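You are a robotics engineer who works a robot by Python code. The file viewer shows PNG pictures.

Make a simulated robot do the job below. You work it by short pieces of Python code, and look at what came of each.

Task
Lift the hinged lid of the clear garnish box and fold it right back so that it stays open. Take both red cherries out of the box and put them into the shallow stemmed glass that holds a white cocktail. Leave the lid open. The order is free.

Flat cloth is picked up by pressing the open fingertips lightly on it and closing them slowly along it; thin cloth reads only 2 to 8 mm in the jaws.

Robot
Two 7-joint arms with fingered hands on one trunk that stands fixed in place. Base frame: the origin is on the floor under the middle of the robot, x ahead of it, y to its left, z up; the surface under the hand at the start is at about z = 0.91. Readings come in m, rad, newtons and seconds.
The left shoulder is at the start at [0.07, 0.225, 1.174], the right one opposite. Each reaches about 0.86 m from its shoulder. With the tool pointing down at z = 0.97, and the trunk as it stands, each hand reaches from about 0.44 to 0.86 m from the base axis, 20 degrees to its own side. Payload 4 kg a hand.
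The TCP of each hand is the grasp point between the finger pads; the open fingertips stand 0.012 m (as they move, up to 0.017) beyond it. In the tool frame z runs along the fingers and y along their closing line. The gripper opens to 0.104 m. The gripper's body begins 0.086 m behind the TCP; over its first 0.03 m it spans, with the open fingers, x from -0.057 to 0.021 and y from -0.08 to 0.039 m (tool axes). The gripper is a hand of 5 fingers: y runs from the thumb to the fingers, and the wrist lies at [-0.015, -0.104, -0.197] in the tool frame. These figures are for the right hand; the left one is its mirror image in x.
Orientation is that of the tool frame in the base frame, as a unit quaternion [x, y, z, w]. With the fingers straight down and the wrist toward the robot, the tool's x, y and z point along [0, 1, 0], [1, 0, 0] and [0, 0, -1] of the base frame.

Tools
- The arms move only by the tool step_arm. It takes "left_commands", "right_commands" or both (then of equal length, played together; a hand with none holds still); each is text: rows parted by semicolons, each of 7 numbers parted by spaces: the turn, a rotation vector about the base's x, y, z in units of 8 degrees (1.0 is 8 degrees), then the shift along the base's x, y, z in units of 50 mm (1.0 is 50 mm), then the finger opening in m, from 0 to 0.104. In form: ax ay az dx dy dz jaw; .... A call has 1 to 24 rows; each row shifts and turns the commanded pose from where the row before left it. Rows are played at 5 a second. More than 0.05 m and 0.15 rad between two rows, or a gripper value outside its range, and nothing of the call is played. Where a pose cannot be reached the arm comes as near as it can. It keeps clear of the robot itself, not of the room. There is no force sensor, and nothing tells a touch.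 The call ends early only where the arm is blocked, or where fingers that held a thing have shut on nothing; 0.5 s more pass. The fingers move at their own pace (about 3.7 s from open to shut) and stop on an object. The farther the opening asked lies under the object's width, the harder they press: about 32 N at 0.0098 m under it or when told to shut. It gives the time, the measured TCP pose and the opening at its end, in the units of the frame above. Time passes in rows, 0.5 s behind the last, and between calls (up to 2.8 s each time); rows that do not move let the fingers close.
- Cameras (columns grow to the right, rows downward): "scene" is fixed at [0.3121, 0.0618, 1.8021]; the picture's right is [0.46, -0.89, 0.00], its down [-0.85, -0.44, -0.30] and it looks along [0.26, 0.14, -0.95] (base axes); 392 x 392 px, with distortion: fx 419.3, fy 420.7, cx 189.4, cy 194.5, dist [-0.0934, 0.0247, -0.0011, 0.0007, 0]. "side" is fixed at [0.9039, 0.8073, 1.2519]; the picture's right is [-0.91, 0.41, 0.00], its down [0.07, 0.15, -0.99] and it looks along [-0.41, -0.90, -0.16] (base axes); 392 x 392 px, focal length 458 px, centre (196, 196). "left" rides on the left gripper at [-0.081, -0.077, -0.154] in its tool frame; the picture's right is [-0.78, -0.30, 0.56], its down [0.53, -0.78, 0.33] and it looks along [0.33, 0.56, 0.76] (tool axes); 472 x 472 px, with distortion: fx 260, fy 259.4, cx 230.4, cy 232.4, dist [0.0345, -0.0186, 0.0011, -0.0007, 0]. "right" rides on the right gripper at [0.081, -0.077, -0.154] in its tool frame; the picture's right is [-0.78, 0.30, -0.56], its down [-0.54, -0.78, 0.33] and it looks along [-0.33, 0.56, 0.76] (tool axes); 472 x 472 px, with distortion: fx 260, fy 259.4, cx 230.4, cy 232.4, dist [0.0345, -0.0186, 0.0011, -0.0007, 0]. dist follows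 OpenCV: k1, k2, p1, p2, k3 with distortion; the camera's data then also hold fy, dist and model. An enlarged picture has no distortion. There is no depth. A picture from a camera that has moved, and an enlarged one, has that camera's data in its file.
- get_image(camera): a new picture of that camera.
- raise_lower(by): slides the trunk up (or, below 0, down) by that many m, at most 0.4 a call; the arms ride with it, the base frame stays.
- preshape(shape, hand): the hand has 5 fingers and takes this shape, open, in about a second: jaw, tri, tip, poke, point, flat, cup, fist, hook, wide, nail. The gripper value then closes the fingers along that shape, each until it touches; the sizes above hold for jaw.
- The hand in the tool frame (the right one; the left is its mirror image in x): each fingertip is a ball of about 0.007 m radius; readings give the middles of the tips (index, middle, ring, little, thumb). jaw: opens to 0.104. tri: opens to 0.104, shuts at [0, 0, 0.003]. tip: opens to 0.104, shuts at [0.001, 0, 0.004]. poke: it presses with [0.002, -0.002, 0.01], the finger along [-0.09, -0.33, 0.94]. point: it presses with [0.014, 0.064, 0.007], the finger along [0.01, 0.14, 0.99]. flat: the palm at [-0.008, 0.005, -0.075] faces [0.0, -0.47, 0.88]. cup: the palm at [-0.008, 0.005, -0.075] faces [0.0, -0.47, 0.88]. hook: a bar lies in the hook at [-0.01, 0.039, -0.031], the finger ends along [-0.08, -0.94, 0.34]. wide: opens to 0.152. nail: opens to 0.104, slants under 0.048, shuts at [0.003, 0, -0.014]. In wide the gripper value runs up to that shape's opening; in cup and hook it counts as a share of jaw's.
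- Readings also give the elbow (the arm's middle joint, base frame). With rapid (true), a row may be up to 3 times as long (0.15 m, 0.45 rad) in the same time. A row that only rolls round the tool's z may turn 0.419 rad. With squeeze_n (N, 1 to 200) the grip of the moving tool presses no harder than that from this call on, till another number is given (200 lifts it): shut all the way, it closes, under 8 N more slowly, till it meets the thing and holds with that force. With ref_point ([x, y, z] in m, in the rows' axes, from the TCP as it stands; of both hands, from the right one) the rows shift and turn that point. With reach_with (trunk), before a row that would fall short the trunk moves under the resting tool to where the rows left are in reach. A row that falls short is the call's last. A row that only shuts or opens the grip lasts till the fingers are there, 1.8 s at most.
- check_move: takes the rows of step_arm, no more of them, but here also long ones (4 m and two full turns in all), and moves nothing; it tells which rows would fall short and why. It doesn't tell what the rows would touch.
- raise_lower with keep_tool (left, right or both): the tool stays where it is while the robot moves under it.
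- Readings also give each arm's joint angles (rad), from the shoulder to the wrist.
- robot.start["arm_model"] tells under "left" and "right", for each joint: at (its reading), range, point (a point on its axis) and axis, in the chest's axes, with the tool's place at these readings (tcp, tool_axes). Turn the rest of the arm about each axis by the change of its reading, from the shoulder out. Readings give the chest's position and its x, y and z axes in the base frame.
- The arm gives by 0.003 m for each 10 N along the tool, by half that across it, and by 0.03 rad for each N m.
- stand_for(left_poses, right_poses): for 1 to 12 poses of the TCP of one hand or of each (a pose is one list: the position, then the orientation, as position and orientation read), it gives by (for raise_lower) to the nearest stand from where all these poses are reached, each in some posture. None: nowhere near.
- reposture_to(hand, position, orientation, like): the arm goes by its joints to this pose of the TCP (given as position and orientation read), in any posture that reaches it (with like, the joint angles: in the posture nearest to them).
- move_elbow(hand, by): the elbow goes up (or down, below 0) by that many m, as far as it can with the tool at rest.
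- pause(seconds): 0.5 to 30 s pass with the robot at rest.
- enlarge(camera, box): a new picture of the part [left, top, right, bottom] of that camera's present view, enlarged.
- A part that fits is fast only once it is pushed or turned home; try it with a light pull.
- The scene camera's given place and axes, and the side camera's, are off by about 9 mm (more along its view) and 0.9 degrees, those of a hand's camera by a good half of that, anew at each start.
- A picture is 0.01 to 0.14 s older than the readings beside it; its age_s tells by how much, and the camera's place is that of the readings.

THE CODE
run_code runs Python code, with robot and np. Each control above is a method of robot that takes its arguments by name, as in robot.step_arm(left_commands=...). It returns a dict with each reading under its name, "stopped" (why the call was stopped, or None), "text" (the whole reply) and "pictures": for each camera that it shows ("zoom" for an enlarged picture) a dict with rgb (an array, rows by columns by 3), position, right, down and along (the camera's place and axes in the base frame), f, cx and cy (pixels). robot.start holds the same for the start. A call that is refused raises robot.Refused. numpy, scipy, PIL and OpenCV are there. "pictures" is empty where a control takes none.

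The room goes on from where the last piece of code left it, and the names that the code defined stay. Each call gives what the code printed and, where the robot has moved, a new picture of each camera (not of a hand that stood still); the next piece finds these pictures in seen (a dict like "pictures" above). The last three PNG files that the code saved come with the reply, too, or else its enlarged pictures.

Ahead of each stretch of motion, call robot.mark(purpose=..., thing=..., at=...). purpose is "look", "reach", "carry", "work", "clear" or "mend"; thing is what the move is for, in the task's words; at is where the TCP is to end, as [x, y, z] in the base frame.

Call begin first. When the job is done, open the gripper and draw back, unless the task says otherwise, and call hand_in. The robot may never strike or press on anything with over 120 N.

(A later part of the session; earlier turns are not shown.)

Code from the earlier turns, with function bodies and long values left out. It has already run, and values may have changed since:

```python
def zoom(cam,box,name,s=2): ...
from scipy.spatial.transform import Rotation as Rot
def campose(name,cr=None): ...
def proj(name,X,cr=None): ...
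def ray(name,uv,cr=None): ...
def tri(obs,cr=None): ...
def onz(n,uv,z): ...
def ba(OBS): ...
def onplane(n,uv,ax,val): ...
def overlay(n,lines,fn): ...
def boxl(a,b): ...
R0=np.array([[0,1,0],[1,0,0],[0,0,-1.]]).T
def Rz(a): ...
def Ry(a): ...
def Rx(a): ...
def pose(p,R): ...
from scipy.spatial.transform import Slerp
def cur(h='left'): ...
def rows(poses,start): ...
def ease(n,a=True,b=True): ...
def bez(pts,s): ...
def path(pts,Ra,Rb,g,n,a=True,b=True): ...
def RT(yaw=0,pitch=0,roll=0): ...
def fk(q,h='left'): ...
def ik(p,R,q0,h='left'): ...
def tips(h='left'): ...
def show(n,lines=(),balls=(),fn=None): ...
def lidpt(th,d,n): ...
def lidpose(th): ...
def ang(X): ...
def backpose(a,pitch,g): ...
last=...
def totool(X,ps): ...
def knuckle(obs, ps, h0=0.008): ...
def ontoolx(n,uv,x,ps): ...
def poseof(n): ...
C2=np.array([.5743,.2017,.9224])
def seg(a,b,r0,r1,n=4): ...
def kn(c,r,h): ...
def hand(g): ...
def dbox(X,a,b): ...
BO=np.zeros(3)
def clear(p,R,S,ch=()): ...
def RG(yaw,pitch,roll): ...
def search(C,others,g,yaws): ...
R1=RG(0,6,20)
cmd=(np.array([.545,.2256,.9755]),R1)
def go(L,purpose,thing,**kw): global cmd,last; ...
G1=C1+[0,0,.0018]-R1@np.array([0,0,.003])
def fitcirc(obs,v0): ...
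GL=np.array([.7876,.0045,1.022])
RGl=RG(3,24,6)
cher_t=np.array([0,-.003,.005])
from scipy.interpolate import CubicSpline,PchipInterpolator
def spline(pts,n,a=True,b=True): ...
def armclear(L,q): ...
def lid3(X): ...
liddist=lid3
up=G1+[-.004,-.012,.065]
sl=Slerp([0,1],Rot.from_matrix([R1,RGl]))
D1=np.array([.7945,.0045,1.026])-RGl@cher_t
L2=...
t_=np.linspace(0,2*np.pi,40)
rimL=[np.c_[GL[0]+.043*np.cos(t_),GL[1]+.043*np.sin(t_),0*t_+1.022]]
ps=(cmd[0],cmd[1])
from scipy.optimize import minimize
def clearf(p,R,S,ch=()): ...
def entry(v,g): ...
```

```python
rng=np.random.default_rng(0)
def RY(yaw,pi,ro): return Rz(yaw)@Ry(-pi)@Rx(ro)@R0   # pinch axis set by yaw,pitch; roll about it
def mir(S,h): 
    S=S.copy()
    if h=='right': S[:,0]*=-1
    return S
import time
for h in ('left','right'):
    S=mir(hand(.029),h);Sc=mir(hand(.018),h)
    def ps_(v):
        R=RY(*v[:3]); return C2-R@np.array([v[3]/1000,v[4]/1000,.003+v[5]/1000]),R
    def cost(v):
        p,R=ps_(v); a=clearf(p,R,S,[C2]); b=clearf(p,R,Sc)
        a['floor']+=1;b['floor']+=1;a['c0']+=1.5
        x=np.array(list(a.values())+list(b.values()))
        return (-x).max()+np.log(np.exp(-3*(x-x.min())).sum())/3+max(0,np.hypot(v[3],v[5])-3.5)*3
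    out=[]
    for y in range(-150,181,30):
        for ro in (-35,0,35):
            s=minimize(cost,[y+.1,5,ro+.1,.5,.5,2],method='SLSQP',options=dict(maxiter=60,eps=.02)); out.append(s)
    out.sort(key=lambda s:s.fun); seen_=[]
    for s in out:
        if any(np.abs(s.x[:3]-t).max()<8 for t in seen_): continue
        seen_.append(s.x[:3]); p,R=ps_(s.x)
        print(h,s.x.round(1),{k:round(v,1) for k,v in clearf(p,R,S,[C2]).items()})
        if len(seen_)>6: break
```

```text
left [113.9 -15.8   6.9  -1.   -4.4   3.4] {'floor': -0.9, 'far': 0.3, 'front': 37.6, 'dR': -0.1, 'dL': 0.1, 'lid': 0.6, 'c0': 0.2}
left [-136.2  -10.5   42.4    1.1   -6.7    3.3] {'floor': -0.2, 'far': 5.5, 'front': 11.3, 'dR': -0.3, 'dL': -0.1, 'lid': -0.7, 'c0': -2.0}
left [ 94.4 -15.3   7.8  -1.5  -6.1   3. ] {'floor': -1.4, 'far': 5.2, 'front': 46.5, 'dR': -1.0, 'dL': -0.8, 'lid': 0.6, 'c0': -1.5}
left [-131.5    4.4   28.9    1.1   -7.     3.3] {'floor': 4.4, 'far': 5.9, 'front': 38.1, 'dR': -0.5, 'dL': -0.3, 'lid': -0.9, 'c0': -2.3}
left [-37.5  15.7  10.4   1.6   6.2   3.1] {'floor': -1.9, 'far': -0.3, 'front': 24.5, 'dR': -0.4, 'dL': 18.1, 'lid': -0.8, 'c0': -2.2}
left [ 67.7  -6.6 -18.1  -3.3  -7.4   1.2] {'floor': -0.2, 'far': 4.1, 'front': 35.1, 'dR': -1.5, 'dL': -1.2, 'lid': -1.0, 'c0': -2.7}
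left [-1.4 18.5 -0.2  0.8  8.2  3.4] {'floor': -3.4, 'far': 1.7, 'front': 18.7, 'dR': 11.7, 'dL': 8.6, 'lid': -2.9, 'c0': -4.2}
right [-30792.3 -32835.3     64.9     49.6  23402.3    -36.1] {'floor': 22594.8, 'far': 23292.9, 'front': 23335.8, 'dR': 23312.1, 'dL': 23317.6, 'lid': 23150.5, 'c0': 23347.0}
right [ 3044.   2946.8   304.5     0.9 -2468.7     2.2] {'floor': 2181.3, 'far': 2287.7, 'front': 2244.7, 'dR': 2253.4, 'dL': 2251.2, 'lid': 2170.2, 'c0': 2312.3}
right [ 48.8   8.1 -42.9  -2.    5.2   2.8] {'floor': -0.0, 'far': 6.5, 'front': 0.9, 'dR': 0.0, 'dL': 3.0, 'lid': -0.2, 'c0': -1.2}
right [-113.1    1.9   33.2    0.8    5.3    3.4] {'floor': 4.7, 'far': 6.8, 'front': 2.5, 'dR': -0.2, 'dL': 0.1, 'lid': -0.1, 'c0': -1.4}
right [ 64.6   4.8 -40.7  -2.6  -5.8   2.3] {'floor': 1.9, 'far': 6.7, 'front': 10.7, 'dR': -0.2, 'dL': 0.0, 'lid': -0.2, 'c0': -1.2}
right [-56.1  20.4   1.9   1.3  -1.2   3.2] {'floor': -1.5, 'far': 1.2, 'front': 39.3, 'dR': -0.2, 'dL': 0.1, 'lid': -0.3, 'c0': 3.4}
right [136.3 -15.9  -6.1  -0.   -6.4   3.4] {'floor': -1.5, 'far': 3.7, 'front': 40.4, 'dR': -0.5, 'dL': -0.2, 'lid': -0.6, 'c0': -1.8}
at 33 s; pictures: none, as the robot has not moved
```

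```python
def entry2(v,g,h):
    R=RG(*v[:3]); it=C2+[v[3]/1000,v[4]/1000,h/1000]
    return it-R@np.array([0,g/2+.007,.0036]),R
for g in (.044,.052,.06,.07,.08,.09):
  for h in (3,6):
    S=hand(g)
    def cost(v):
        p,R=entry2(v,g,h); a=clearf(p,R,S,[C2]); a['floor']+=1;a['c0']+=1
        x=np.array(list(a.values()))
        return (-x).max()+np.log(np.exp(-3*(x-x.min())).sum())/3
    best=min((minimize(cost,[y,5,8,12,-15],method='SLSQP',bounds=[(-90,90),(-20,30),(-30,40),(-10,20),(-25,10)],options=dict(maxiter=80,eps=.02)) for y in (-50,-30,-5)),key=lambda s:s.fun)
    p,R=entry2(best.x,g,h); print(g,h,best.x.round(1),p,{k:round(v,1) for k,v in clearf(p,R,S,[C2]).items()})
```

```text
0.044 3 [ -8.    3.8 -18.3   4.2 -18.5] [0.5496 0.1878 0.927 ] {'floor': 3.1, 'far': 5.3, 'front': 19.2, 'dR': 2.4, 'dL': 7.1, 'lid': 3.3, 'c0': 1.4}
0.044 6 [  0.3  -1.4 -20.5 -10.  -17. ] [0.5354 0.1861 0.9325] {'floor': 9.6, 'far': 17.4, 'front': 10.4, 'dR': 3.9, 'dL': 6.1, 'lid': 16.9, 'c0': 2.8}
0.052 3 [  3.2 -11.9 -17.5 -10.  -17.4] [0.5326 0.1856 0.9353] {'floor': 6.6, 'far': 13.2, 'front': 11.8, 'dR': 3.5, 'dL': 9.2, 'lid': 14.4, 'c0': 2.5}
0.052 6 [-15.3   3.1 -20.    5.3 -18. ] [0.5478 0.193  0.9301] {'floor': 6.4, 'far': 5.0, 'front': 20.6, 'dR': 2.9, 'dL': 4.6, 'lid': 3.3, 'c0': 1.9}
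0.06 3 [-18.7  -1.  -20.6   5.1 -18.4] [0.5449 0.1965 0.9294] {'floor': 6.6, 'far': 4.7, 'front': 19.8, 'dR': 2.5, 'dL': 3.4, 'lid': 3.0, 'c0': 1.5}
0.06 6 [-18.7   4.2 -18.4   5.4 -18. ] [0.5446 0.1958 0.9292] {'floor': 4.5, 'far': 8.0, 'front': 16.1, 'dR': 2.9, 'dL': 4.2, 'lid': 3.4, 'c0': 1.9}
0.07 3 [-21.8  -3.1 -18.9   5.2 -18.4] [0.5415 0.2006 0.9309] {'floor': 6.6, 'far': 5.8, 'front': 15.3, 'dR': 2.5, 'dL': 3.5, 'lid': 3.0, 'c0': 1.5}
0.07 6 [-18.8 -14.1 -21.3 -10.  -16.9] [0.5282 0.2023 0.9412] {'floor': 9.6, 'far': 11.4, 'front': 4.2, 'dR': 3.5, 'dL': 3.4, 'lid': 10.4, 'c0': 2.8}
0.08 3 [-21.7 -10.6 -18.7   5.4 -18.3] [0.5388 0.2038 0.9369] {'floor': 6.6, 'far': 4.1, 'front': 10.5, 'dR': 2.6, 'dL': 3.5, 'lid': 3.1, 'c0': 1.5}
0.08 6 [-26.4  -5.2 -16.5   5.8 -17.9] [0.5395 0.2064 0.936 ] {'floor': 9.6, 'far': 5.4, 'front': 12.2, 'dR': 3.0, 'dL': 3.7, 'lid': 3.4, 'c0': 2.0}
0.09 3 [-30.   -7.9 -14.4   5.6 -18.3] [0.537  0.2112 0.9358] {'floor': 6.6, 'far': 5.6, 'front': 7.5, 'dR': 2.6, 'dL': 4.2, 'lid': 3.0, 'c0': 1.6}
0.09 6 [-37.4  -0.9  -9.8   6.  -17.9] [0.5395 0.2159 0.9328] {'floor': 9.6, 'far': 4.2, 'front': 12.1, 'dR': 3.0, 'dL': 3.9, 'lid': 3.4, 'c0': 2.0}
at 33 s; pictures: none, as the robot has not moved
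```

```python
def smin(x): x=np.array(x); return (-x).max()+np.log(np.exp(-3*(x-x.min())).sum())/3
for da in (-45,-55,-62,-70):
  for g in (.04,.052,.064):
    S=hand(g)
    def e3(v): return entry2([v[0],v[1],v[2],v[3]*np.cos(np.radians(da)),v[3]*np.sin(np.radians(da))],g,5)
    def cost(v):
        a=clearf(*e3(v),S,[C2]); a['floor']+=1;a['c0']+=2; return smin(list(a.values()))
    ss=[minimize(cost,[y,5,r,18],method='SLSQP',bounds=[(-90,90),(-20,30),(-30,40),(10,25)],options=dict(maxiter=80,eps=.02)) for y,r in ((-55,12),(-15,-18))]
    for best in ss: print(da,g,best.x.round(1),{k:round(v,1) for k,v in clearf(*e3(best.x),S,[C2]).items()})
def bestpinch(C,g=.034,starts=((-45,12,12),(-20,12,0),(0,12,20),(0,12,-18),(30,10,-10))):
    S=hand(g);Sc=hand(.018)
    def ps_(v):
        R=RG(*v[:3]); return C+[0,0,v[4]/1000]-R@np.array([0,v[3]/1000,.003]),R
    def cost(v):
        p,R=ps_(v); a=clearf(p,R,S,[C]); b=clearf(p,R,Sc)
        a['floor']+=2;b['floor']+=2;a['c0']+=2
        return smin(list(a.values())+list(b.values()))
    s=min((minimize(cost,list(st)+[3,3],method='SLSQP',bounds=[(-90,90),(-20,30),(-30,40),(-8,8),(0,3.5)],options=dict(maxiter=60,eps=.02)) for st in starts),key=lambda s:s.fun)
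    return s.x.round(1),{k:round(v,1) for k,v in clearf(*ps_(s.x),S,[C]).items()},ps_(s.x)
for da in (-50,-60,-70):
    for d in (.01,.018,.026,.036):
        C=C2-d*np.array([np.cos(np.radians(da)),np.sin(np.radians(da)),0]); print(da,d,C,*bestpinch(C)[:2])
```

```text
-45 0.04 [-55.   5.  12.  18.] {'floor': 4.1, 'far': -4.3, 'front': 44.2, 'dR': -4.0, 'dL': 12.1, 'lid': -8.8, 'c0': 0.9}
-45 0.04 [-13.4   7.8 -15.4  13.7] {'floor': 1.6, 'far': 0.5, 'front': 24.5, 'dR': 9.9, 'dL': 1.0, 'lid': -1.3, 'c0': -3.2}
-45 0.052 [-48.8   8.9  13.7  14.2] {'floor': -1.3, 'far': -0.6, 'front': 27.9, 'dR': -0.6, 'dL': 6.3, 'lid': -0.6, 'c0': -2.8}
-45 0.052 [-15.   5. -18.  18.] {'floor': 3.2, 'far': -0.6, 'front': 24.7, 'dR': 7.9, 'dL': 0.6, 'lid': -4.0, 'c0': 0.9}
-45 0.064 [-48.7   6.3  14.4  14.3] {'floor': 0.4, 'far': 0.6, 'front': 25.5, 'dR': 1.0, 'dL': 0.3, 'lid': -0.8, 'c0': -2.7}
-45 0.064 [-15.   5. -18.  18.] {'floor': 2.2, 'far': 2.1, 'front': 17.9, 'dR': 8.2, 'dL': -0.7, 'lid': -4.0, 'c0': 0.9}
-55 0.04 [-54.5  11.3  16.6  14.1] {'floor': -1.6, 'far': -1.2, 'front': 30.4, 'dR': -1.3, 'dL': 6.5, 'lid': -0.4, 'c0': -2.9}
-55 0.04 [-13.9   8.5 -17.1  15. ] {'floor': 1.0, 'far': 1.7, 'front': 23.1, 'dR': 7.8, 'dL': 1.8, 'lid': -0.2, 'c0': -2.0}
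-55 0.052 [-48.4   7.4  13.1  15.3] {'floor': 0.4, 'far': -0.7, 'front': 28.2, 'dR': -0.8, 'dL': 9.7, 'lid': 0.5, 'c0': -1.7}
-55 0.052 [-18.3  -1.4  -6.9  15.1] {'floor': 8.6, 'far': 0.9, 'front': 27.1, 'dR': 4.4, 'dL': 10.5, 'lid': -0.1, 'c0': -1.9}
-55 0.064 [-42.7   6.2   7.6  15.4] {'floor': 0.4, 'far': 1.1, 'front': 22.6, 'dR': 1.3, 'dL': 8.6, 'lid': 0.3, 'c0': -1.6}
-55 0.064 [-21.8  -2.5 -14.9  15.2] {'floor': 8.6, 'far': 1.1, 'front': 22.1, 'dR': 6.9, 'dL': 1.8, 'lid': 0.1, 'c0': -1.8}
-62 0.04 [-56.5  11.8  16.6  13.7] {'floor': -2.1, 'far': -1.0, 'front': 30.0, 'dR': -1.3, 'dL': 4.6, 'lid': 0.3, 'c0': -3.2}
-62 0.04 [-14.1   8.5 -16.9  16.1] {'floor': 1.0, 'far': 2.7, 'front': 22.2, 'dR': 5.8, 'dL': 3.9, 'lid': 0.8, 'c0': -0.9}
-62 0.052 [-52.6   7.6  13.2  15.1] {'floor': 0.1, 'far': -0.7, 'front': 29.9, 'dR': -0.8, 'dL': 6.5, 'lid': 0.6, 'c0': -1.9}
-62 0.052 [-18.5   2.6 -17.6  16.2] {'floor': 5.9, 'far': 2.1, 'front': 24.5, 'dR': 5.5, 'dL': 2.5, 'lid': 0.9, 'c0': -0.8}
-62 0.064 [-52.9   0.1  11.8  15.1] {'floor': 8.6, 'far': -0.7, 'front': 32.4, 'dR': -0.9, 'dL': 1.6, 'lid': 0.2, 'c0': -1.9}
-62 0.064 [-22.1  -1.8 -16.1  16.4] {'floor': 8.6, 'far': 2.1, 'front': 21.0, 'dR': 5.3, 'dL': 2.5, 'lid': 1.1, 'c0': -0.7}
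-70 0.04 [-52.6  11.5  11.6  13.7] {'floor': -2.0, 'far': -0.9, 'front': 29.8, 'dR': -1.2, 'dL': 7.9, 'lid': -0.3, 'c0': -3.2}
-70 0.04 [-11.9   7.2 -14.9  17.6] {'floor': 2.1, 'far': 4.1, 'front': 20.9, 'dR': 3.1, 'dL': 8.2, 'lid': 2.2, 'c0': 0.5}
-70 0.052 [-20.1   4.8 -18.7  17.9] {'floor': 3.4, 'far': 3.6, 'front': 21.6, 'dR': 3.5, 'dL': 3.8, 'lid': 2.4, 'c0': 0.7}
-70 0.052 [-17.9   3.  -19.2  18.1] {'floor': 5.4, 'far': 3.7, 'front': 22.8, 'dR': 3.4, 'dL': 4.1, 'lid': 2.3, 'c0': 1.0}
-70 0.064 [-20.1  -3.4 -18.7  18. ] {'floor': 8.6, 'far': 3.6, 'front': 19.8, 'dR': 3.5, 'dL': 3.8, 'lid': 2.6, 'c0': 0.9}
-70 0.064 [-20.1  -3.3 -18.7  18. ] {'floor': 8.6, 'far': 3.7, 'front': 19.8, 'dR': 3.5, 'dL': 3.8, 'lid': 2.6, 'c0': 0.9}
-50 0.01 [0.5679 0.2094 0.9224] [-38.   12.4  13.4   6.4   3.5] {'floor': 0.1, 'far': 2.6, 'front': 22.4, 'dR': 2.6, 'dL': 17.5, 'lid': 2.5, 'c0': 0.7}
-50 0.018 [0.5627 0.2155 0.9224] [-32.8   9.   14.8   4.5   3.5] {'floor': 2.2, 'far': 4.9, 'front': 20.4, 'dR': 4.6, 'dL': 17.5, 'lid': 4.4, 'c0': 2.4}
-50 0.026 [0.5576 0.2216 0.9224] [-30.3   5.3  17.1   2.3   3.5] {'floor': 4.3, 'far': 6.9, 'front': 18.5, 'dR': 6.8, 'dL': 16.7, 'lid': 6.5, 'c0': 4.4}
-50 0.036 [0.5512 0.2293 0.9224] [-28.1   0.3  21.5  -0.3   3.5] {'floor': 6.6, 'far': 9.6, 'front': 16.4, 'dR': 9.5, 'dL': 14.1, 'lid': 9.1, 'c0': 6.7}
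-60 0.01 [0.5693 0.2104 0.9224] [-40.9  12.7  14.9   6.9   3.5] {'floor': -0.1, 'far': 2.5, 'front': 23.2, 'dR': 2.3, 'dL': 14.2, 'lid': 2.2, 'c0': 0.3}
-60 0.018 [0.5653 0.2173 0.9224] [-41.    9.8  17.1   4.8   3.5] {'floor': 1.8, 'far': 4.4, 'front': 22.1, 'dR': 4.1, 'dL': 11.4, 'lid': 4.3, 'c0': 2.2}
-60 0.026 [0.5613 0.2242 0.9224] [-40.5   6.8  19.9   2.8   3.5] {'floor': 3.6, 'far': 6.2, 'front': 20.5, 'dR': 6.0, 'dL': 7.8, 'lid': 6.1, 'c0': 3.9}
-60 0.036 [0.5563 0.2329 0.9224] [-33.6   2.6  24.1   1.2   3.5] {'floor': 5.6, 'far': 9.0, 'front': 17.1, 'dR': 11.0, 'dL': 7.2, 'lid': 7.1, 'c0': 5.4}
-70 0.01 [0.5709 0.2111 0.9224] [-45.8  13.4  16.9   7.    3.5] {'floor': -0.4, 'far': 2.2, 'front': 24.8, 'dR': 1.9, 'dL': 9.1, 'lid': 2.2, 'c0': 0.2}
-70 0.018 [0.5681 0.2186 0.9224] [-48.9  10.3  20.4   5.1   3.5] {'floor': 1.7, 'far': 4.3, 'front': 24.4, 'dR': 3.8, 'dL': 4.5, 'lid': 4.1, 'c0': 1.9}
-70 0.026 [0.5654 0.2261 0.9224] [-41.8   9.2  28.4   4.5   3.5] {'floor': 2.5, 'far': 10.4, 'front': 14.7, 'dR': 4.7, 'dL': 4.5, 'lid': 4.1, 'c0': 2.4}
-70 0.036 [0.562  0.2355 0.9224] [-27.6   8.7  22.8   4.6   3.5] {'floor': 2.6, 'far': 10.4, 'front': 14.7, 'dR': 19.2, 'dL': 4.4, 'lid': 4.1, 'c0': 2.3}
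at 33 s; pictures: none, as the robot has not moved
```

```python
g2=.04; S2=hand(g2); itl=np.array([0,g2/2+.007,.0036])
def attip(it,v): R=RG(*v); return np.array(it)-R@itl,R
W=[(.5803,.1843,.9274),(.5803,.189,.927),(.5803,.194,.927),(.5795,.199,.927),(.578,.203,.927),(.5755,.2065,.927),(.572,.2095,.927)]
v=np.array([-12,7,-15.])
for w in W:
    v0=v.copy()
    def cost(v):
        a=clearf(*attip(w,v),S2); a['floor']+=1; return smin(list(a.values()))+.001*np.sum((v-v0)**2)
    v=minimize(cost,v,method='SLSQP',bounds=[(-90,90),(-20,30),(-30,40)],options=dict(maxiter=80,eps=.02)).x
    print(w,v.round(1),{k:round(x,1) for k,x in clearf(*attip(w,v),S2).items()})
```

```text
(0.5803, 0.1843, 0.9274) [-10.4   7.4 -17.4] {'floor': 2.0, 'far': 4.1, 'front': 20.4, 'dR': 3.1, 'dL': 7.0, 'lid': 2.2}
(0.5803, 0.189, 0.927) [ -9.6   6.7 -15.6] {'floor': 2.2, 'far': 4.0, 'front': 20.6, 'dR': 7.4, 'dL': 4.2, 'lid': 2.1}
(0.5803, 0.194, 0.927) [ -8.8   5.4 -11. ] {'floor': 3.3, 'far': 3.7, 'front': 21.4, 'dR': 11.2, 'dL': 3.5, 'lid': 2.1}
(0.5795, 0.199, 0.927) [-7.7  4.1 -5.5] {'floor': 4.5, 'far': 4.2, 'front': 21.4, 'dR': 13.7, 'dL': 4.1, 'lid': 2.8}
(0.578, 0.203, 0.927) [-7.9  3.4 -1.1] {'floor': 5.1, 'far': 5.7, 'front': 20.4, 'dR': 14.5, 'dL': 5.9, 'lid': 4.3}
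(0.5755, 0.2065, 0.927) [-8.1  2.2  7.1] {'floor': 6.3, 'far': 8.1, 'front': 18.2, 'dR': 12.2, 'dL': 13.9, 'lid': 6.7}
(0.572, 0.2095, 0.927) [-8.1  0.2  7.2] {'floor': 8.2, 'far': 10.1, 'front': 17.6, 'dR': 14.9, 'dL': 13.3, 'lid': 9.4}
at 33 s; pictures: none, as the robot has not moved
```

```python
E0,RE=attip((.5798,.1845,.9274),(-11,6.5,-16))
hv=E0+[0,.001,.044]
sl=Slerp([0,1],Rot.from_matrix([RGl,RE]))
def ss(x): x=np.clip(x,0,1); return x*x*(3-2*x)
L=[(p_,sl(ss((s-.45)/.5)).as_matrix(),.03 if s<.15 else g2) for p_,s in spline([D1,D1+[-.008,0,.032],[.72,-.005,1.075],[.63,.0,1.072],[.56,.072,1.058],[.546,.16,1.028],hv+[-.002,-.003,.02],hv],22)]
mn=[]
for l,a in zip(L,armclear(L,np.array(last['left_joint angles']))):
    X=hand(l[2]); c=clear(l[0],l[1],X); W_=X[:,:3]@l[1].T+l[0]
    rim=(np.hypot(np.linalg.norm(W_[:,:2]-GL[:2],axis=1)-.044,W_[:,2]-GL[2])-X[:,3]).min()
    print(l[0],min(c.items(),key=lambda x:x[1]),round(rim,3),a[:2]); mn+=[min(c.values()),rim*1000,a[1]*1000]
assert min(mn)>4
go(L,'reach','second red cherry')
def model(n,g,C,ps=None,fn=None):
    ps=ps or cmd; S=hand(g)[:2]
    show(n,boxl([.475,.174,.9125],[.599,.2622,.961])[1:2],[(s[:3]@ps[1].T+ps[0],s[3]) for s in S]+[(C,.0105)])
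zoom('side',[180,230,280,330],'d_10'); model('d_10',g2,C2)
zoom('left',[150,185,340,375],'l_10'); model('l_10',g2,C2)
zoom('scene',[150,150,230,230],'s_10'); model('s_10',g2,C2)
print(poseof('l_10')[0],cmd[0])
```

```text
[0.7946 0.0039 1.0414] ('lid', 51.3) 0.016 (np.float64(0.0), 0.053)
[0.7921 0.0039 1.054 ] ('lid', 57.2) 0.026 (np.float64(0.0), 0.061)
[0.7873 0.0039 1.0637] ('lid', 62.0) 0.029 (np.float64(0.0), 0.069)
[0.7766 0.0026 1.0684] ('lid', 62.1) 0.028 (np.float64(0.0), 0.076)
[ 0.7563 -0.001   1.0724] ('lid', 60.3) 0.031 (np.float64(0.0), 0.089)
[ 0.7304 -0.0045  1.0747] ('lid', 60.3) 0.047 (np.float64(0.0), 0.105)
[ 0.7053 -0.0049  1.0749] ('lid', 50.1) 0.055 (np.float64(0.0), 0.12)
[ 0.6779 -0.0039  1.0743] ('lid', 39.5) 0.065 (np.float64(0.0), 0.138)
[ 0.65   -0.002   1.0731] ('lid', 34.3) 0.082 (np.float64(0.0), 0.157)
[0.625  0.001  1.0716] ('lid', 35.9) 0.101 (np.float64(0.0), 0.175)
[0.6005 0.0148 1.0689] ('lid', 39.0) 0.121 (np.float64(0.0), 0.19)
[0.5783 0.0383 1.0648] ('lid', 42.3) 0.142 (np.float64(0.0), 0.2)
[0.5629 0.064  1.0598] ('lid', 33.2) 0.16 (np.float64(0.0), 0.204)
[0.5558 0.0879 1.0542] ('lid', 33.5) 0.172 (np.float64(0.0), 0.202)
[0.5506 0.114  1.0473] ('lid', 36.3) 0.185 (np.float64(0.0), 0.196)
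[0.5473 0.1382 1.039 ] ('lid', 37.1) 0.197 (np.float64(0.0), 0.187)
[0.546  0.1574 1.0296] ('lid', 35.9) 0.207 (np.float64(0.0), 0.178)
[0.5471 0.1721 1.0177] ('lid', 31.8) 0.213 (np.float64(0.0), 0.167)
[0.5495 0.183  1.0032] ('lid', 25.5) 0.217 (np.float64(0.0), 0.158)
[0.5513 0.1882 0.9905] ('lid', 20.5) 0.219 (np.float64(0.0), 0.152)
[0.5523 0.1902 0.9799] ('dR', 14.6) 0.22 (np.float64(0.0), 0.148)
[0.5531 0.1908 0.9719] ('dR', 8.7) 0.22 (np.float64(0.0), 0.146)
stopped None at [0.5534 0.1912 0.9731] aim [0.5531 0.1908 0.9719] rot err [-0.0009  0.0042  0.0065] g 0.037 [-0.0003, 0.0272, 0.0039] [-0.0006, -0.0281, 0.0034]
[0.5552 0.1907 0.9713] [0.5531 0.1908 0.9719]
at 39 s; pictures: scene, left, side, d_10.png, l_10.png, s_10.png
```

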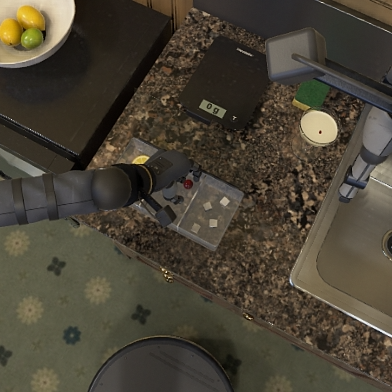

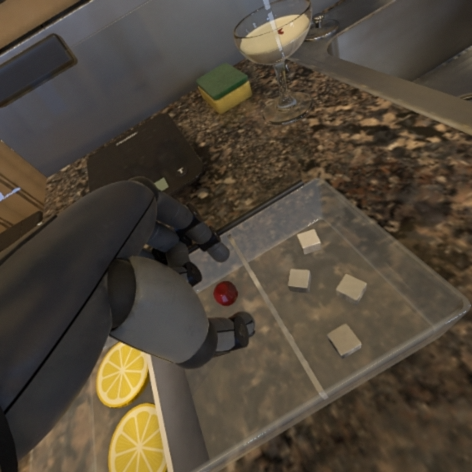

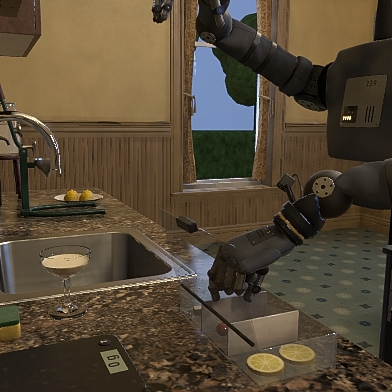

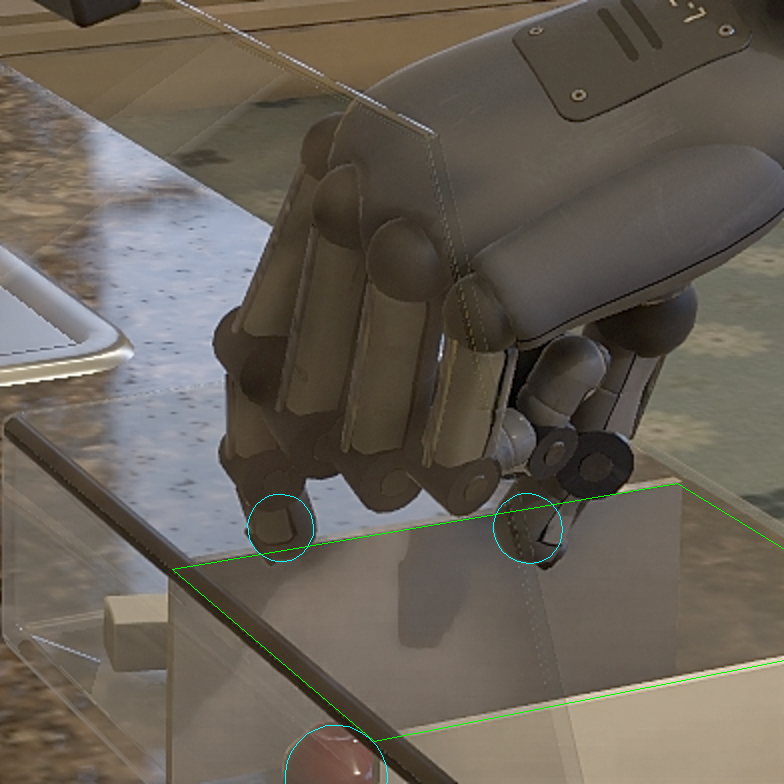

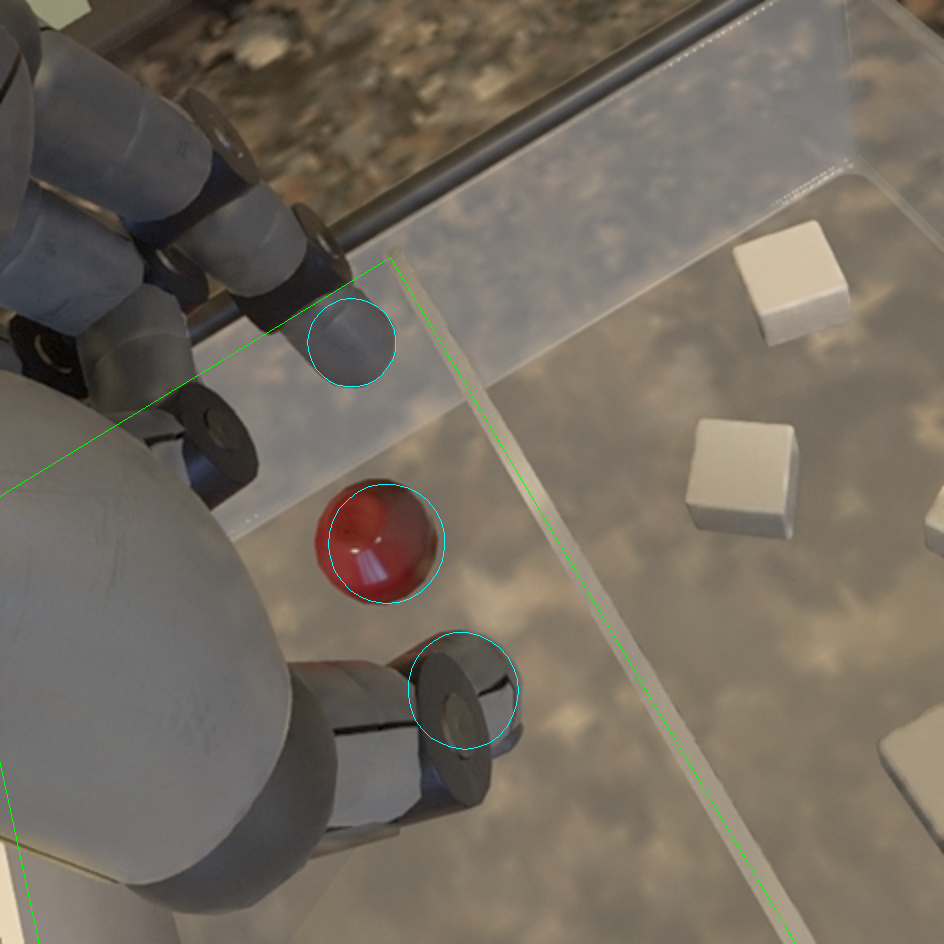

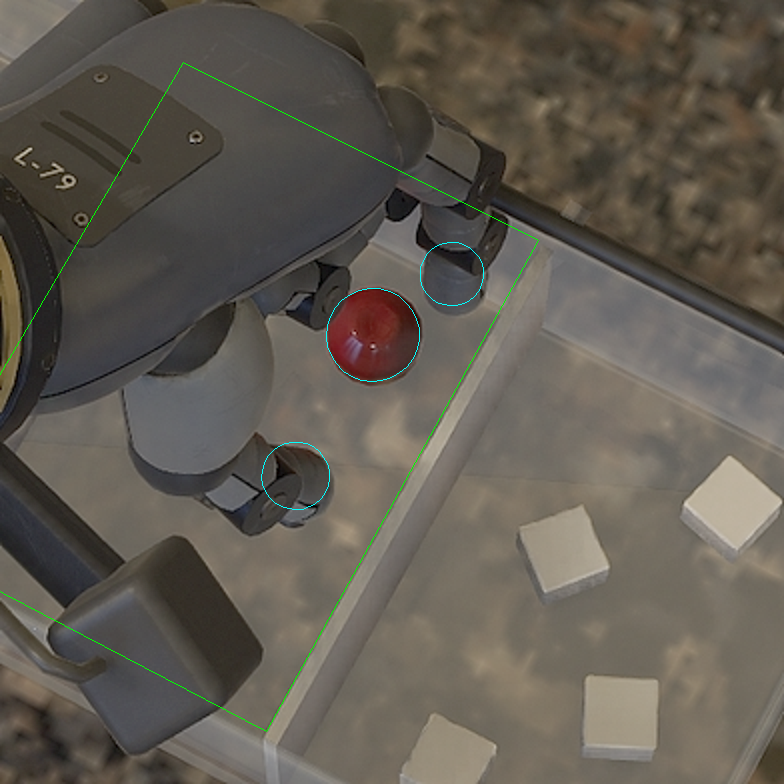

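```python
off=np.array([.0005,.0003,0])
E=E0+off
L=path([cmd[0],E+[0,0,.02],E],RE,RE,g2,7)
for l in L: print(l[0],clear(l[0]-off,l[1],S2,[C2]))
go(L,'reach','second red cherry')
zoom('side',[180,250,280,350],'d_10'); model('d_10',g2,C2)
zoom('left',[150,185,340,375],'l_10'); model('l_10',g2,C2)
zoom('scene',[150,150,230,230],'s_10'); model('s_10',g2,C2)
```

```text
[0.5532 0.1907 0.9682] {'floor': 43.1, 'far': 12.1, 'front': 34.1, 'dR': 6.2, 'dL': 32.2, 'lid': 13.3, 'c0': 30.7}
[0.5533 0.1906 0.9616] {'floor': 36.5, 'far': 9.3, 'front': 31.6, 'dR': 4.1, 'dL': 26.4, 'lid': 11.5, 'c0': 24.7}
[0.5534 0.1904 0.9533] {'floor': 28.2, 'far': 6.6, 'front': 29.3, 'dR': 4.0, 'dL': 19.6, 'lid': 9.2, 'c0': 17.4}
[0.5535 0.1902 0.9446] {'floor': 19.5, 'far': 6.3, 'front': 26.8, 'dR': 2.9, 'dL': 13.6, 'lid': 6.9, 'c0': 10.3}
[0.5536 0.1902 0.9368] {'floor': 11.7, 'far': 5.6, 'front': 24.3, 'dR': 2.8, 'dL': 10.5, 'lid': 4.8, 'c0': 5.0}
[0.5536 0.1901 0.931 ] {'floor': 5.9, 'far': 4.9, 'front': 21.9, 'dR': 2.8, 'dL': 9.1, 'lid': 3.3, 'c0': 2.0}
[0.5536 0.1901 0.9279] {'floor': 2.8, 'far': 4.0, 'front': 21.0, 'dR': 2.8, 'dL': 8.2, 'lid': 2.5, 'c0': 0.9}
stopped None at [0.5553 0.1886 0.9298] aim [0.5536 0.1901 0.9279] rot err [-0.001  0.004  0.005] g 0.0372 [-0.0003, 0.0272, 0.0039] [-0.0006, -0.0281, 0.0034]
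at 41 s; pictures: scene, left, side, d_10.png, l_10.png, s_10.png
```

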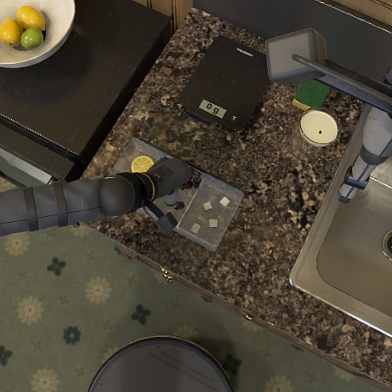

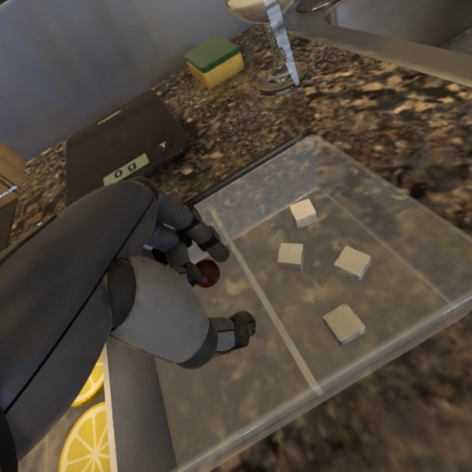

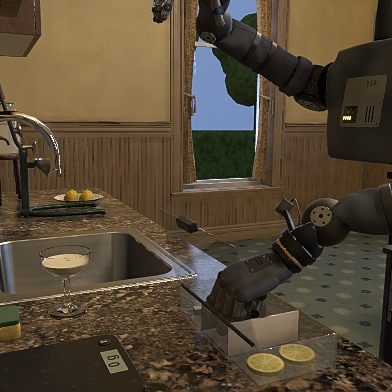

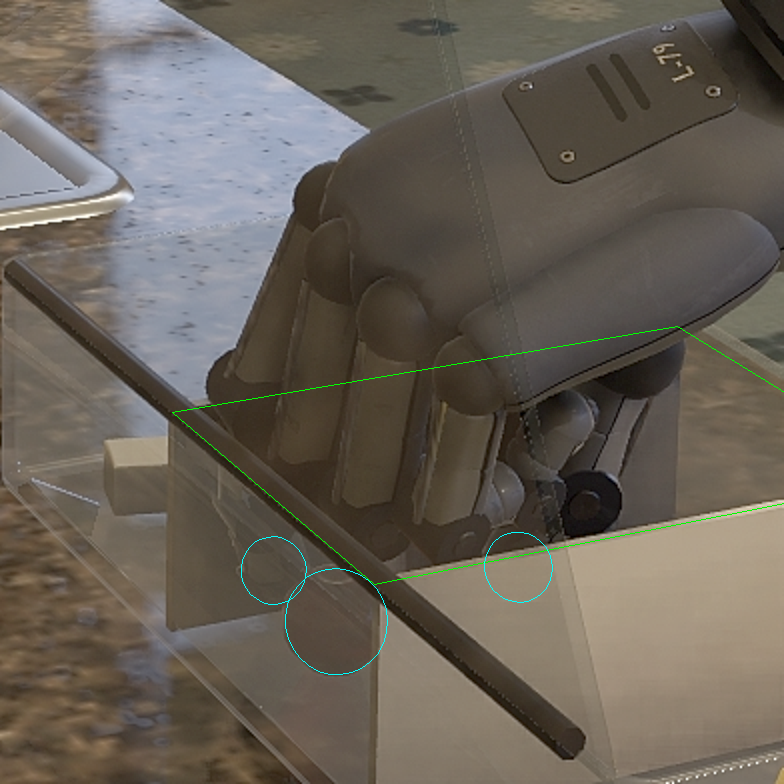

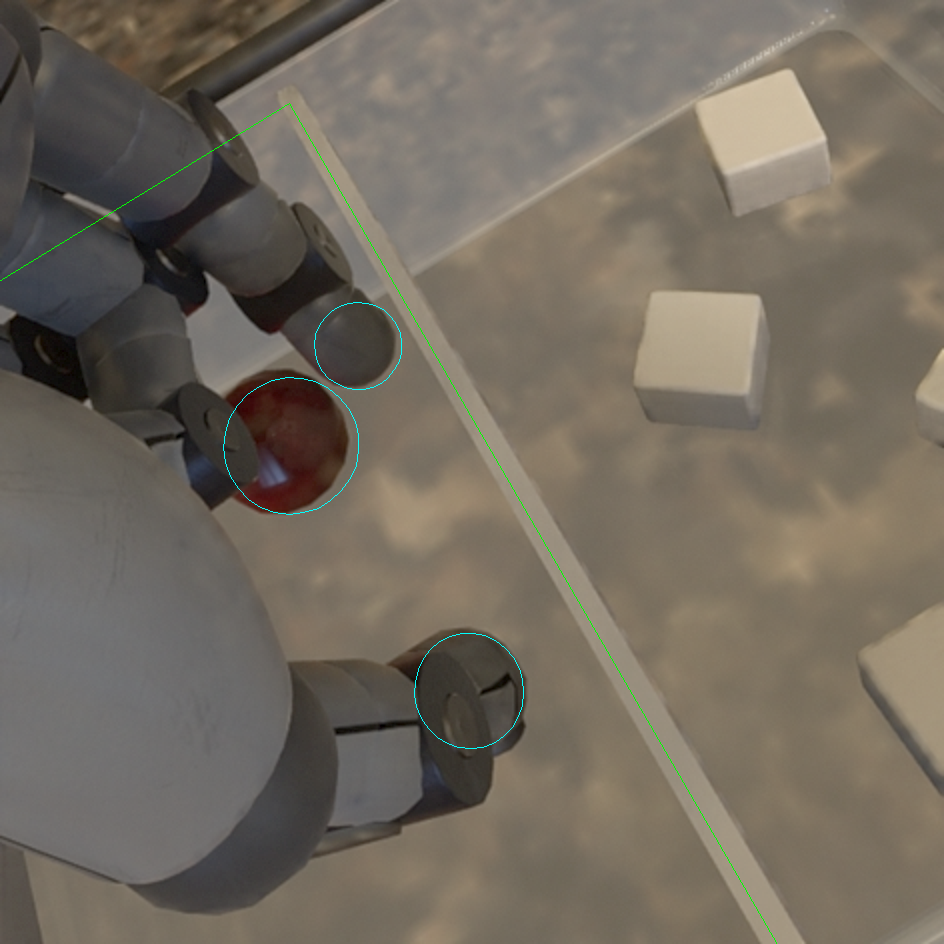

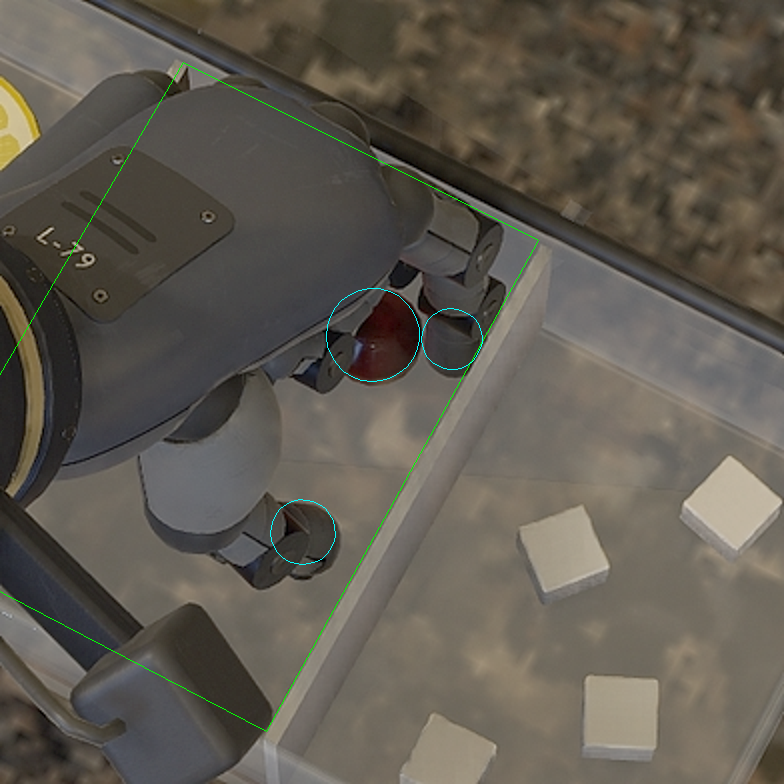

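```python
K=[((.5798,.1845,.9274),(-11,6.5,-16)),((.5800,.189,.9258),(-11,5.5,-13.5)),((.5798,.194,.925),(-12,4.8,-8)),((.5788,.199,.925),(-14,4.8,-1.5)),((.5772,.2028,.925),(-17,4.5,4))]
Kp=PchipInterpolator(np.linspace(0,1,len(K)),np.array([list(a)+list(b) for a,b in K]))
L=[]
for s in ease(9):
    v=Kp(min(s,1)); p_,R_=attip(v[:3],v[3:]); L.append((p_+off,R_,g2)); print(v,clear(p_,R_,S2))
assert min(min(clear(l[0]-off,l[1],S2).values()) for l in L)>1.2
go(L,'work','second red cherry')
zoom('left',[150,185,340,375],'l_11'); model('l_11',g2,C2)
zoom('scene',[150,150,230,230],'s_11'); model('s_11',g2,C2)
zoom('right',[0,225,80,305],'r_11'); model('r_11',g2,C2)
```

```text
[  0.5799   0.1854   0.927  -11.       6.2557 -15.6902] {'floor': 2.6, 'far': 3.8, 'front': 21.2, 'dR': 3.6, 'dL': 7.4, 'lid': 2.2}
[  0.58     0.1871   0.9263 -11.       5.8658 -14.7956] {'floor': 2.3, 'far': 3.6, 'front': 21.4, 'dR': 5.0, 'dL': 6.5, 'lid': 1.9}
[  0.58     0.1895   0.9257 -11.016    5.4137 -13.1212] {'floor': 2.0, 'far': 3.4, 'front': 21.6, 'dR': 6.9, 'dL': 5.8, 'lid': 1.7}
[  0.5799   0.1924   0.9251 -11.5748   4.9054  -9.908 ] {'floor': 1.9, 'far': 3.6, 'front': 21.7, 'dR': 8.9, 'dL': 4.9, 'lid': 1.7}
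[  0.5796   0.1956   0.925  -12.4947   4.8     -6.0305] {'floor': 1.8, 'far': 4.3, 'front': 21.1, 'dR': 9.7, 'dL': 5.1, 'lid': 2.2}
[  0.5789   0.1986   0.925  -13.7616   4.8     -2.111 ] {'floor': 1.8, 'far': 5.7, 'front': 20.0, 'dR': 9.7, 'dL': 6.1, 'lid': 2.9}
[  0.5782   0.2007   0.925  -15.0825   4.7359   0.8465] {'floor': 1.9, 'far': 6.7, 'front': 19.0, 'dR': 9.6, 'dL': 7.6, 'lid': 3.6}
[  0.5776   0.2021   0.925  -16.2578   4.5964   2.8859] {'floor': 2.0, 'far': 7.4, 'front': 18.3, 'dR': 9.4, 'dL': 8.9, 'lid': 4.2}
[  0.5772   0.2028   0.925  -17.       4.5      4.    ] {'floor': 2.1, 'far': 7.8, 'front': 17.9, 'dR': 9.3, 'dL': 9.7, 'lid': 4.6}
stopped None at [0.5524 0.2099 0.9287] aim [0.5517 0.211  0.9265] rot err [-0.0033  0.0035  0.0024] g 0.0388 [-0.0003, 0.0272, 0.0039] [0.0011, -0.0284, 0.0028]
at 43 s; pictures: scene, left, side, l_11.png, s_11.png, r_11.png
```

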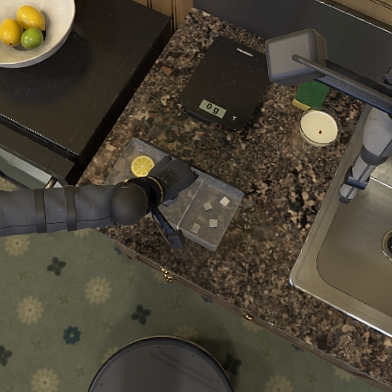

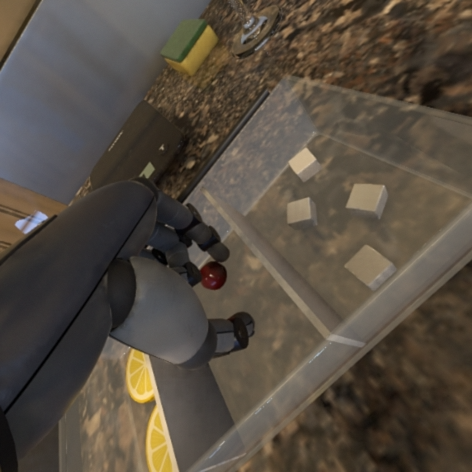

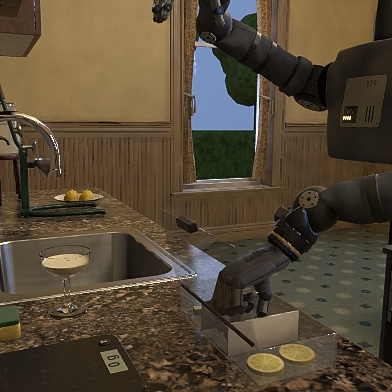

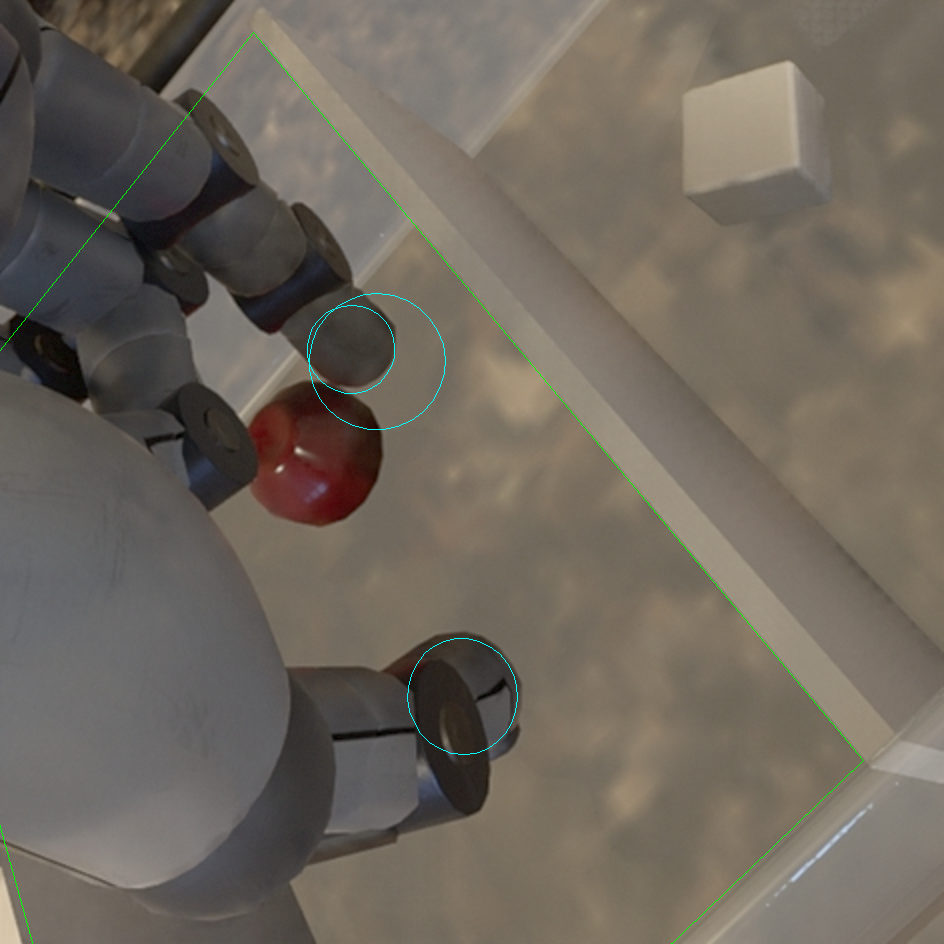

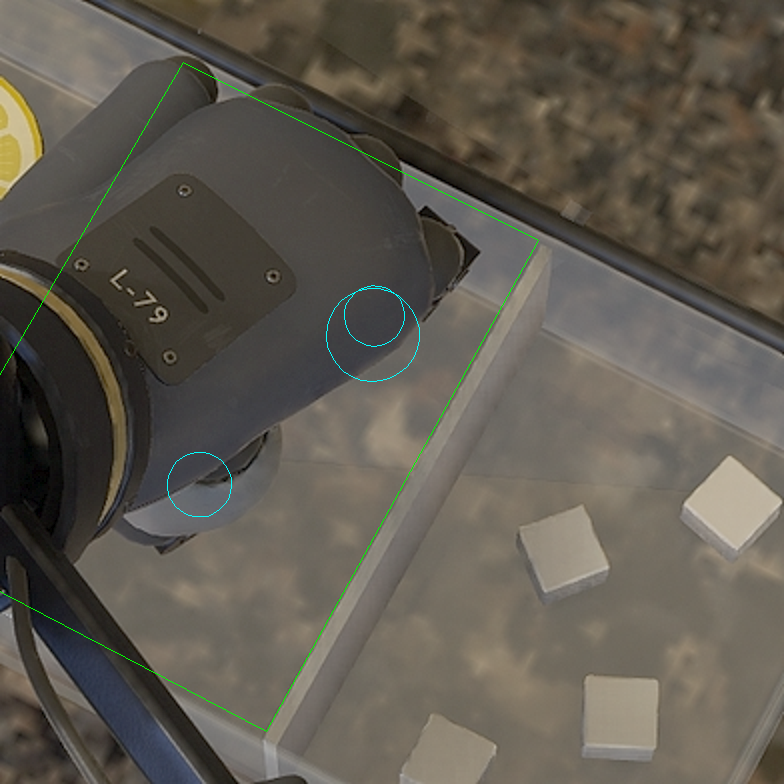

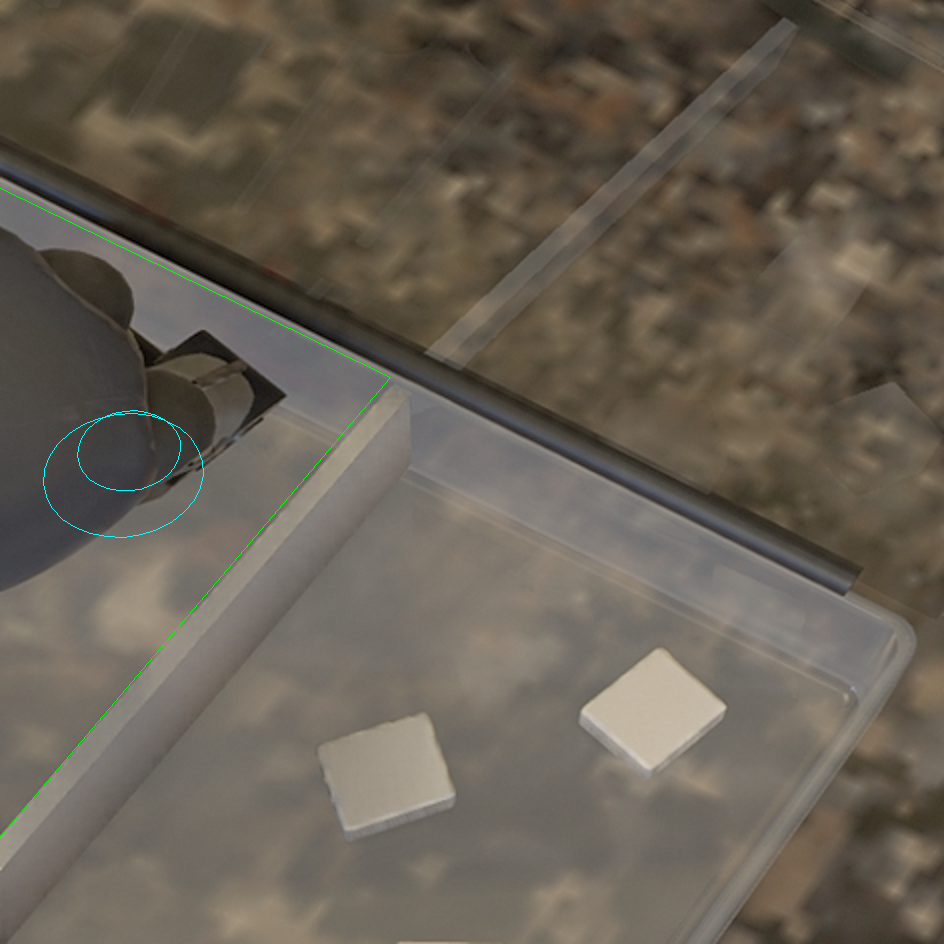

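```python
Cn=onz('l_11',(313,452),.9224); itn=onz('l_11',(352,345),.925); print(Cn,itn,Cn-itn,np.linalg.norm(Cn-itn),np.degrees(np.arctan2(*(itn-Cn)[[1,0]])))
print('tool',totool(Cn,cmd),totool(itn,cmd), 'ch1 held was', totool(onz('l_7',(494,469),.9223),(G1,R1)))
print(bestpinch(Cn,.04)[:2])
for yaw in (-25,-30,-35,-40):
    for ro in (10,14,18):
        R_=RG(yaw,6,ro); u=R_[:,1].copy();u[2]=0;u/=np.linalg.norm(u)
        it=Cn+u*.0172+[0,0,.004]; p_=it-R_@itl
        print(yaw,ro,it,clear(p_,R_,S2),min(clear(p_,R_,hand(.018)).values()))
```

```text
[0.572  0.219  0.9224] [0.5782 0.2026 0.925 ] [-0.0062  0.0165 -0.0026] 0.017769366025986343 -69.37983786948037
tool [0.0133 0.0166 0.0063] [-0.0004  0.0276  0.0036] ch1 held was [ 0.0018 -0.002   0.0054]
(array([-48.5,  13.2,  29.3,   8. ,   3.5]), {'floor': -0.5, 'far': 7.0, 'front': 14.2, 'dR': 1.7, 'dL': 1.3, 'lid': 1.1, 'c0': 2.1})
-25 10 [0.5874 0.2115 0.9264] {'floor': 2.1, 'far': -2.6, 'front': 26.9, 'dR': 13.9, 'dL': 9.8, 'lid': -4.0} -2.6
-25 14 [0.5874 0.2114 0.9264] {'floor': 2.2, 'far': -0.3, 'front': 25.4, 'dR': 10.9, 'dL': 13.0, 'lid': -4.0} -0.3
-25 18 [0.5873 0.2113 0.9264] {'floor': 2.3, 'far': 1.1, 'front': 23.9, 'dR': 8.0, 'dL': 16.1, 'lid': -4.0} 1.2
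-30 10 [0.5867 0.2102 0.9264] {'floor': 2.1, 'far': -2.6, 'front': 28.1, 'dR': 12.5, 'dL': 9.3, 'lid': -3.9} -2.6
-30 14 [0.5866 0.2101 0.9264] {'floor': 2.2, 'far': -0.5, 'front': 26.4, 'dR': 9.6, 'dL': 12.4, 'lid': -3.9} -0.5
-30 18 [0.5866 0.2099 0.9264] {'floor': 2.3, 'far': 1.5, 'front': 24.6, 'dR': 6.8, 'dL': 15.5, 'lid': -3.9} 1.5
-35 10 [0.5859 0.2089 0.9264] {'floor': 2.1, 'far': -3.7, 'front': 29.8, 'dR': 11.4, 'dL': 9.0, 'lid': -3.0} -3.7
-35 14 [0.5858 0.2088 0.9264] {'floor': 2.2, 'far': -1.2, 'front': 27.8, 'dR': 8.7, 'dL': 10.7, 'lid': -3.0} -1.2
-35 18 [0.5857 0.2087 0.9264] {'floor': 2.3, 'far': 1.2, 'front': 25.3, 'dR': 5.9, 'dL': 11.6, 'lid': -2.9} 1.2
-40 10 [0.5849 0.2077 0.9264] {'floor': 2.1, 'far': -4.6, 'front': 31.8, 'dR': 10.6, 'dL': 5.9, 'lid': -2.2} -4.6
-40 14 [0.5849 0.2076 0.9264] {'floor': 2.2, 'far': -2.1, 'front': 29.5, 'dR': 7.9, 'dL': 6.8, 'lid': -1.9} -2.1
-40 18 [0.5848 0.2075 0.9264] {'floor': 2.3, 'far': 0.2, 'front': 26.5, 'dR': 5.3, 'dL': 7.6, 'lid': -1.8} 0.2
at 43 s; pictures: none, as the robot has not moved
```

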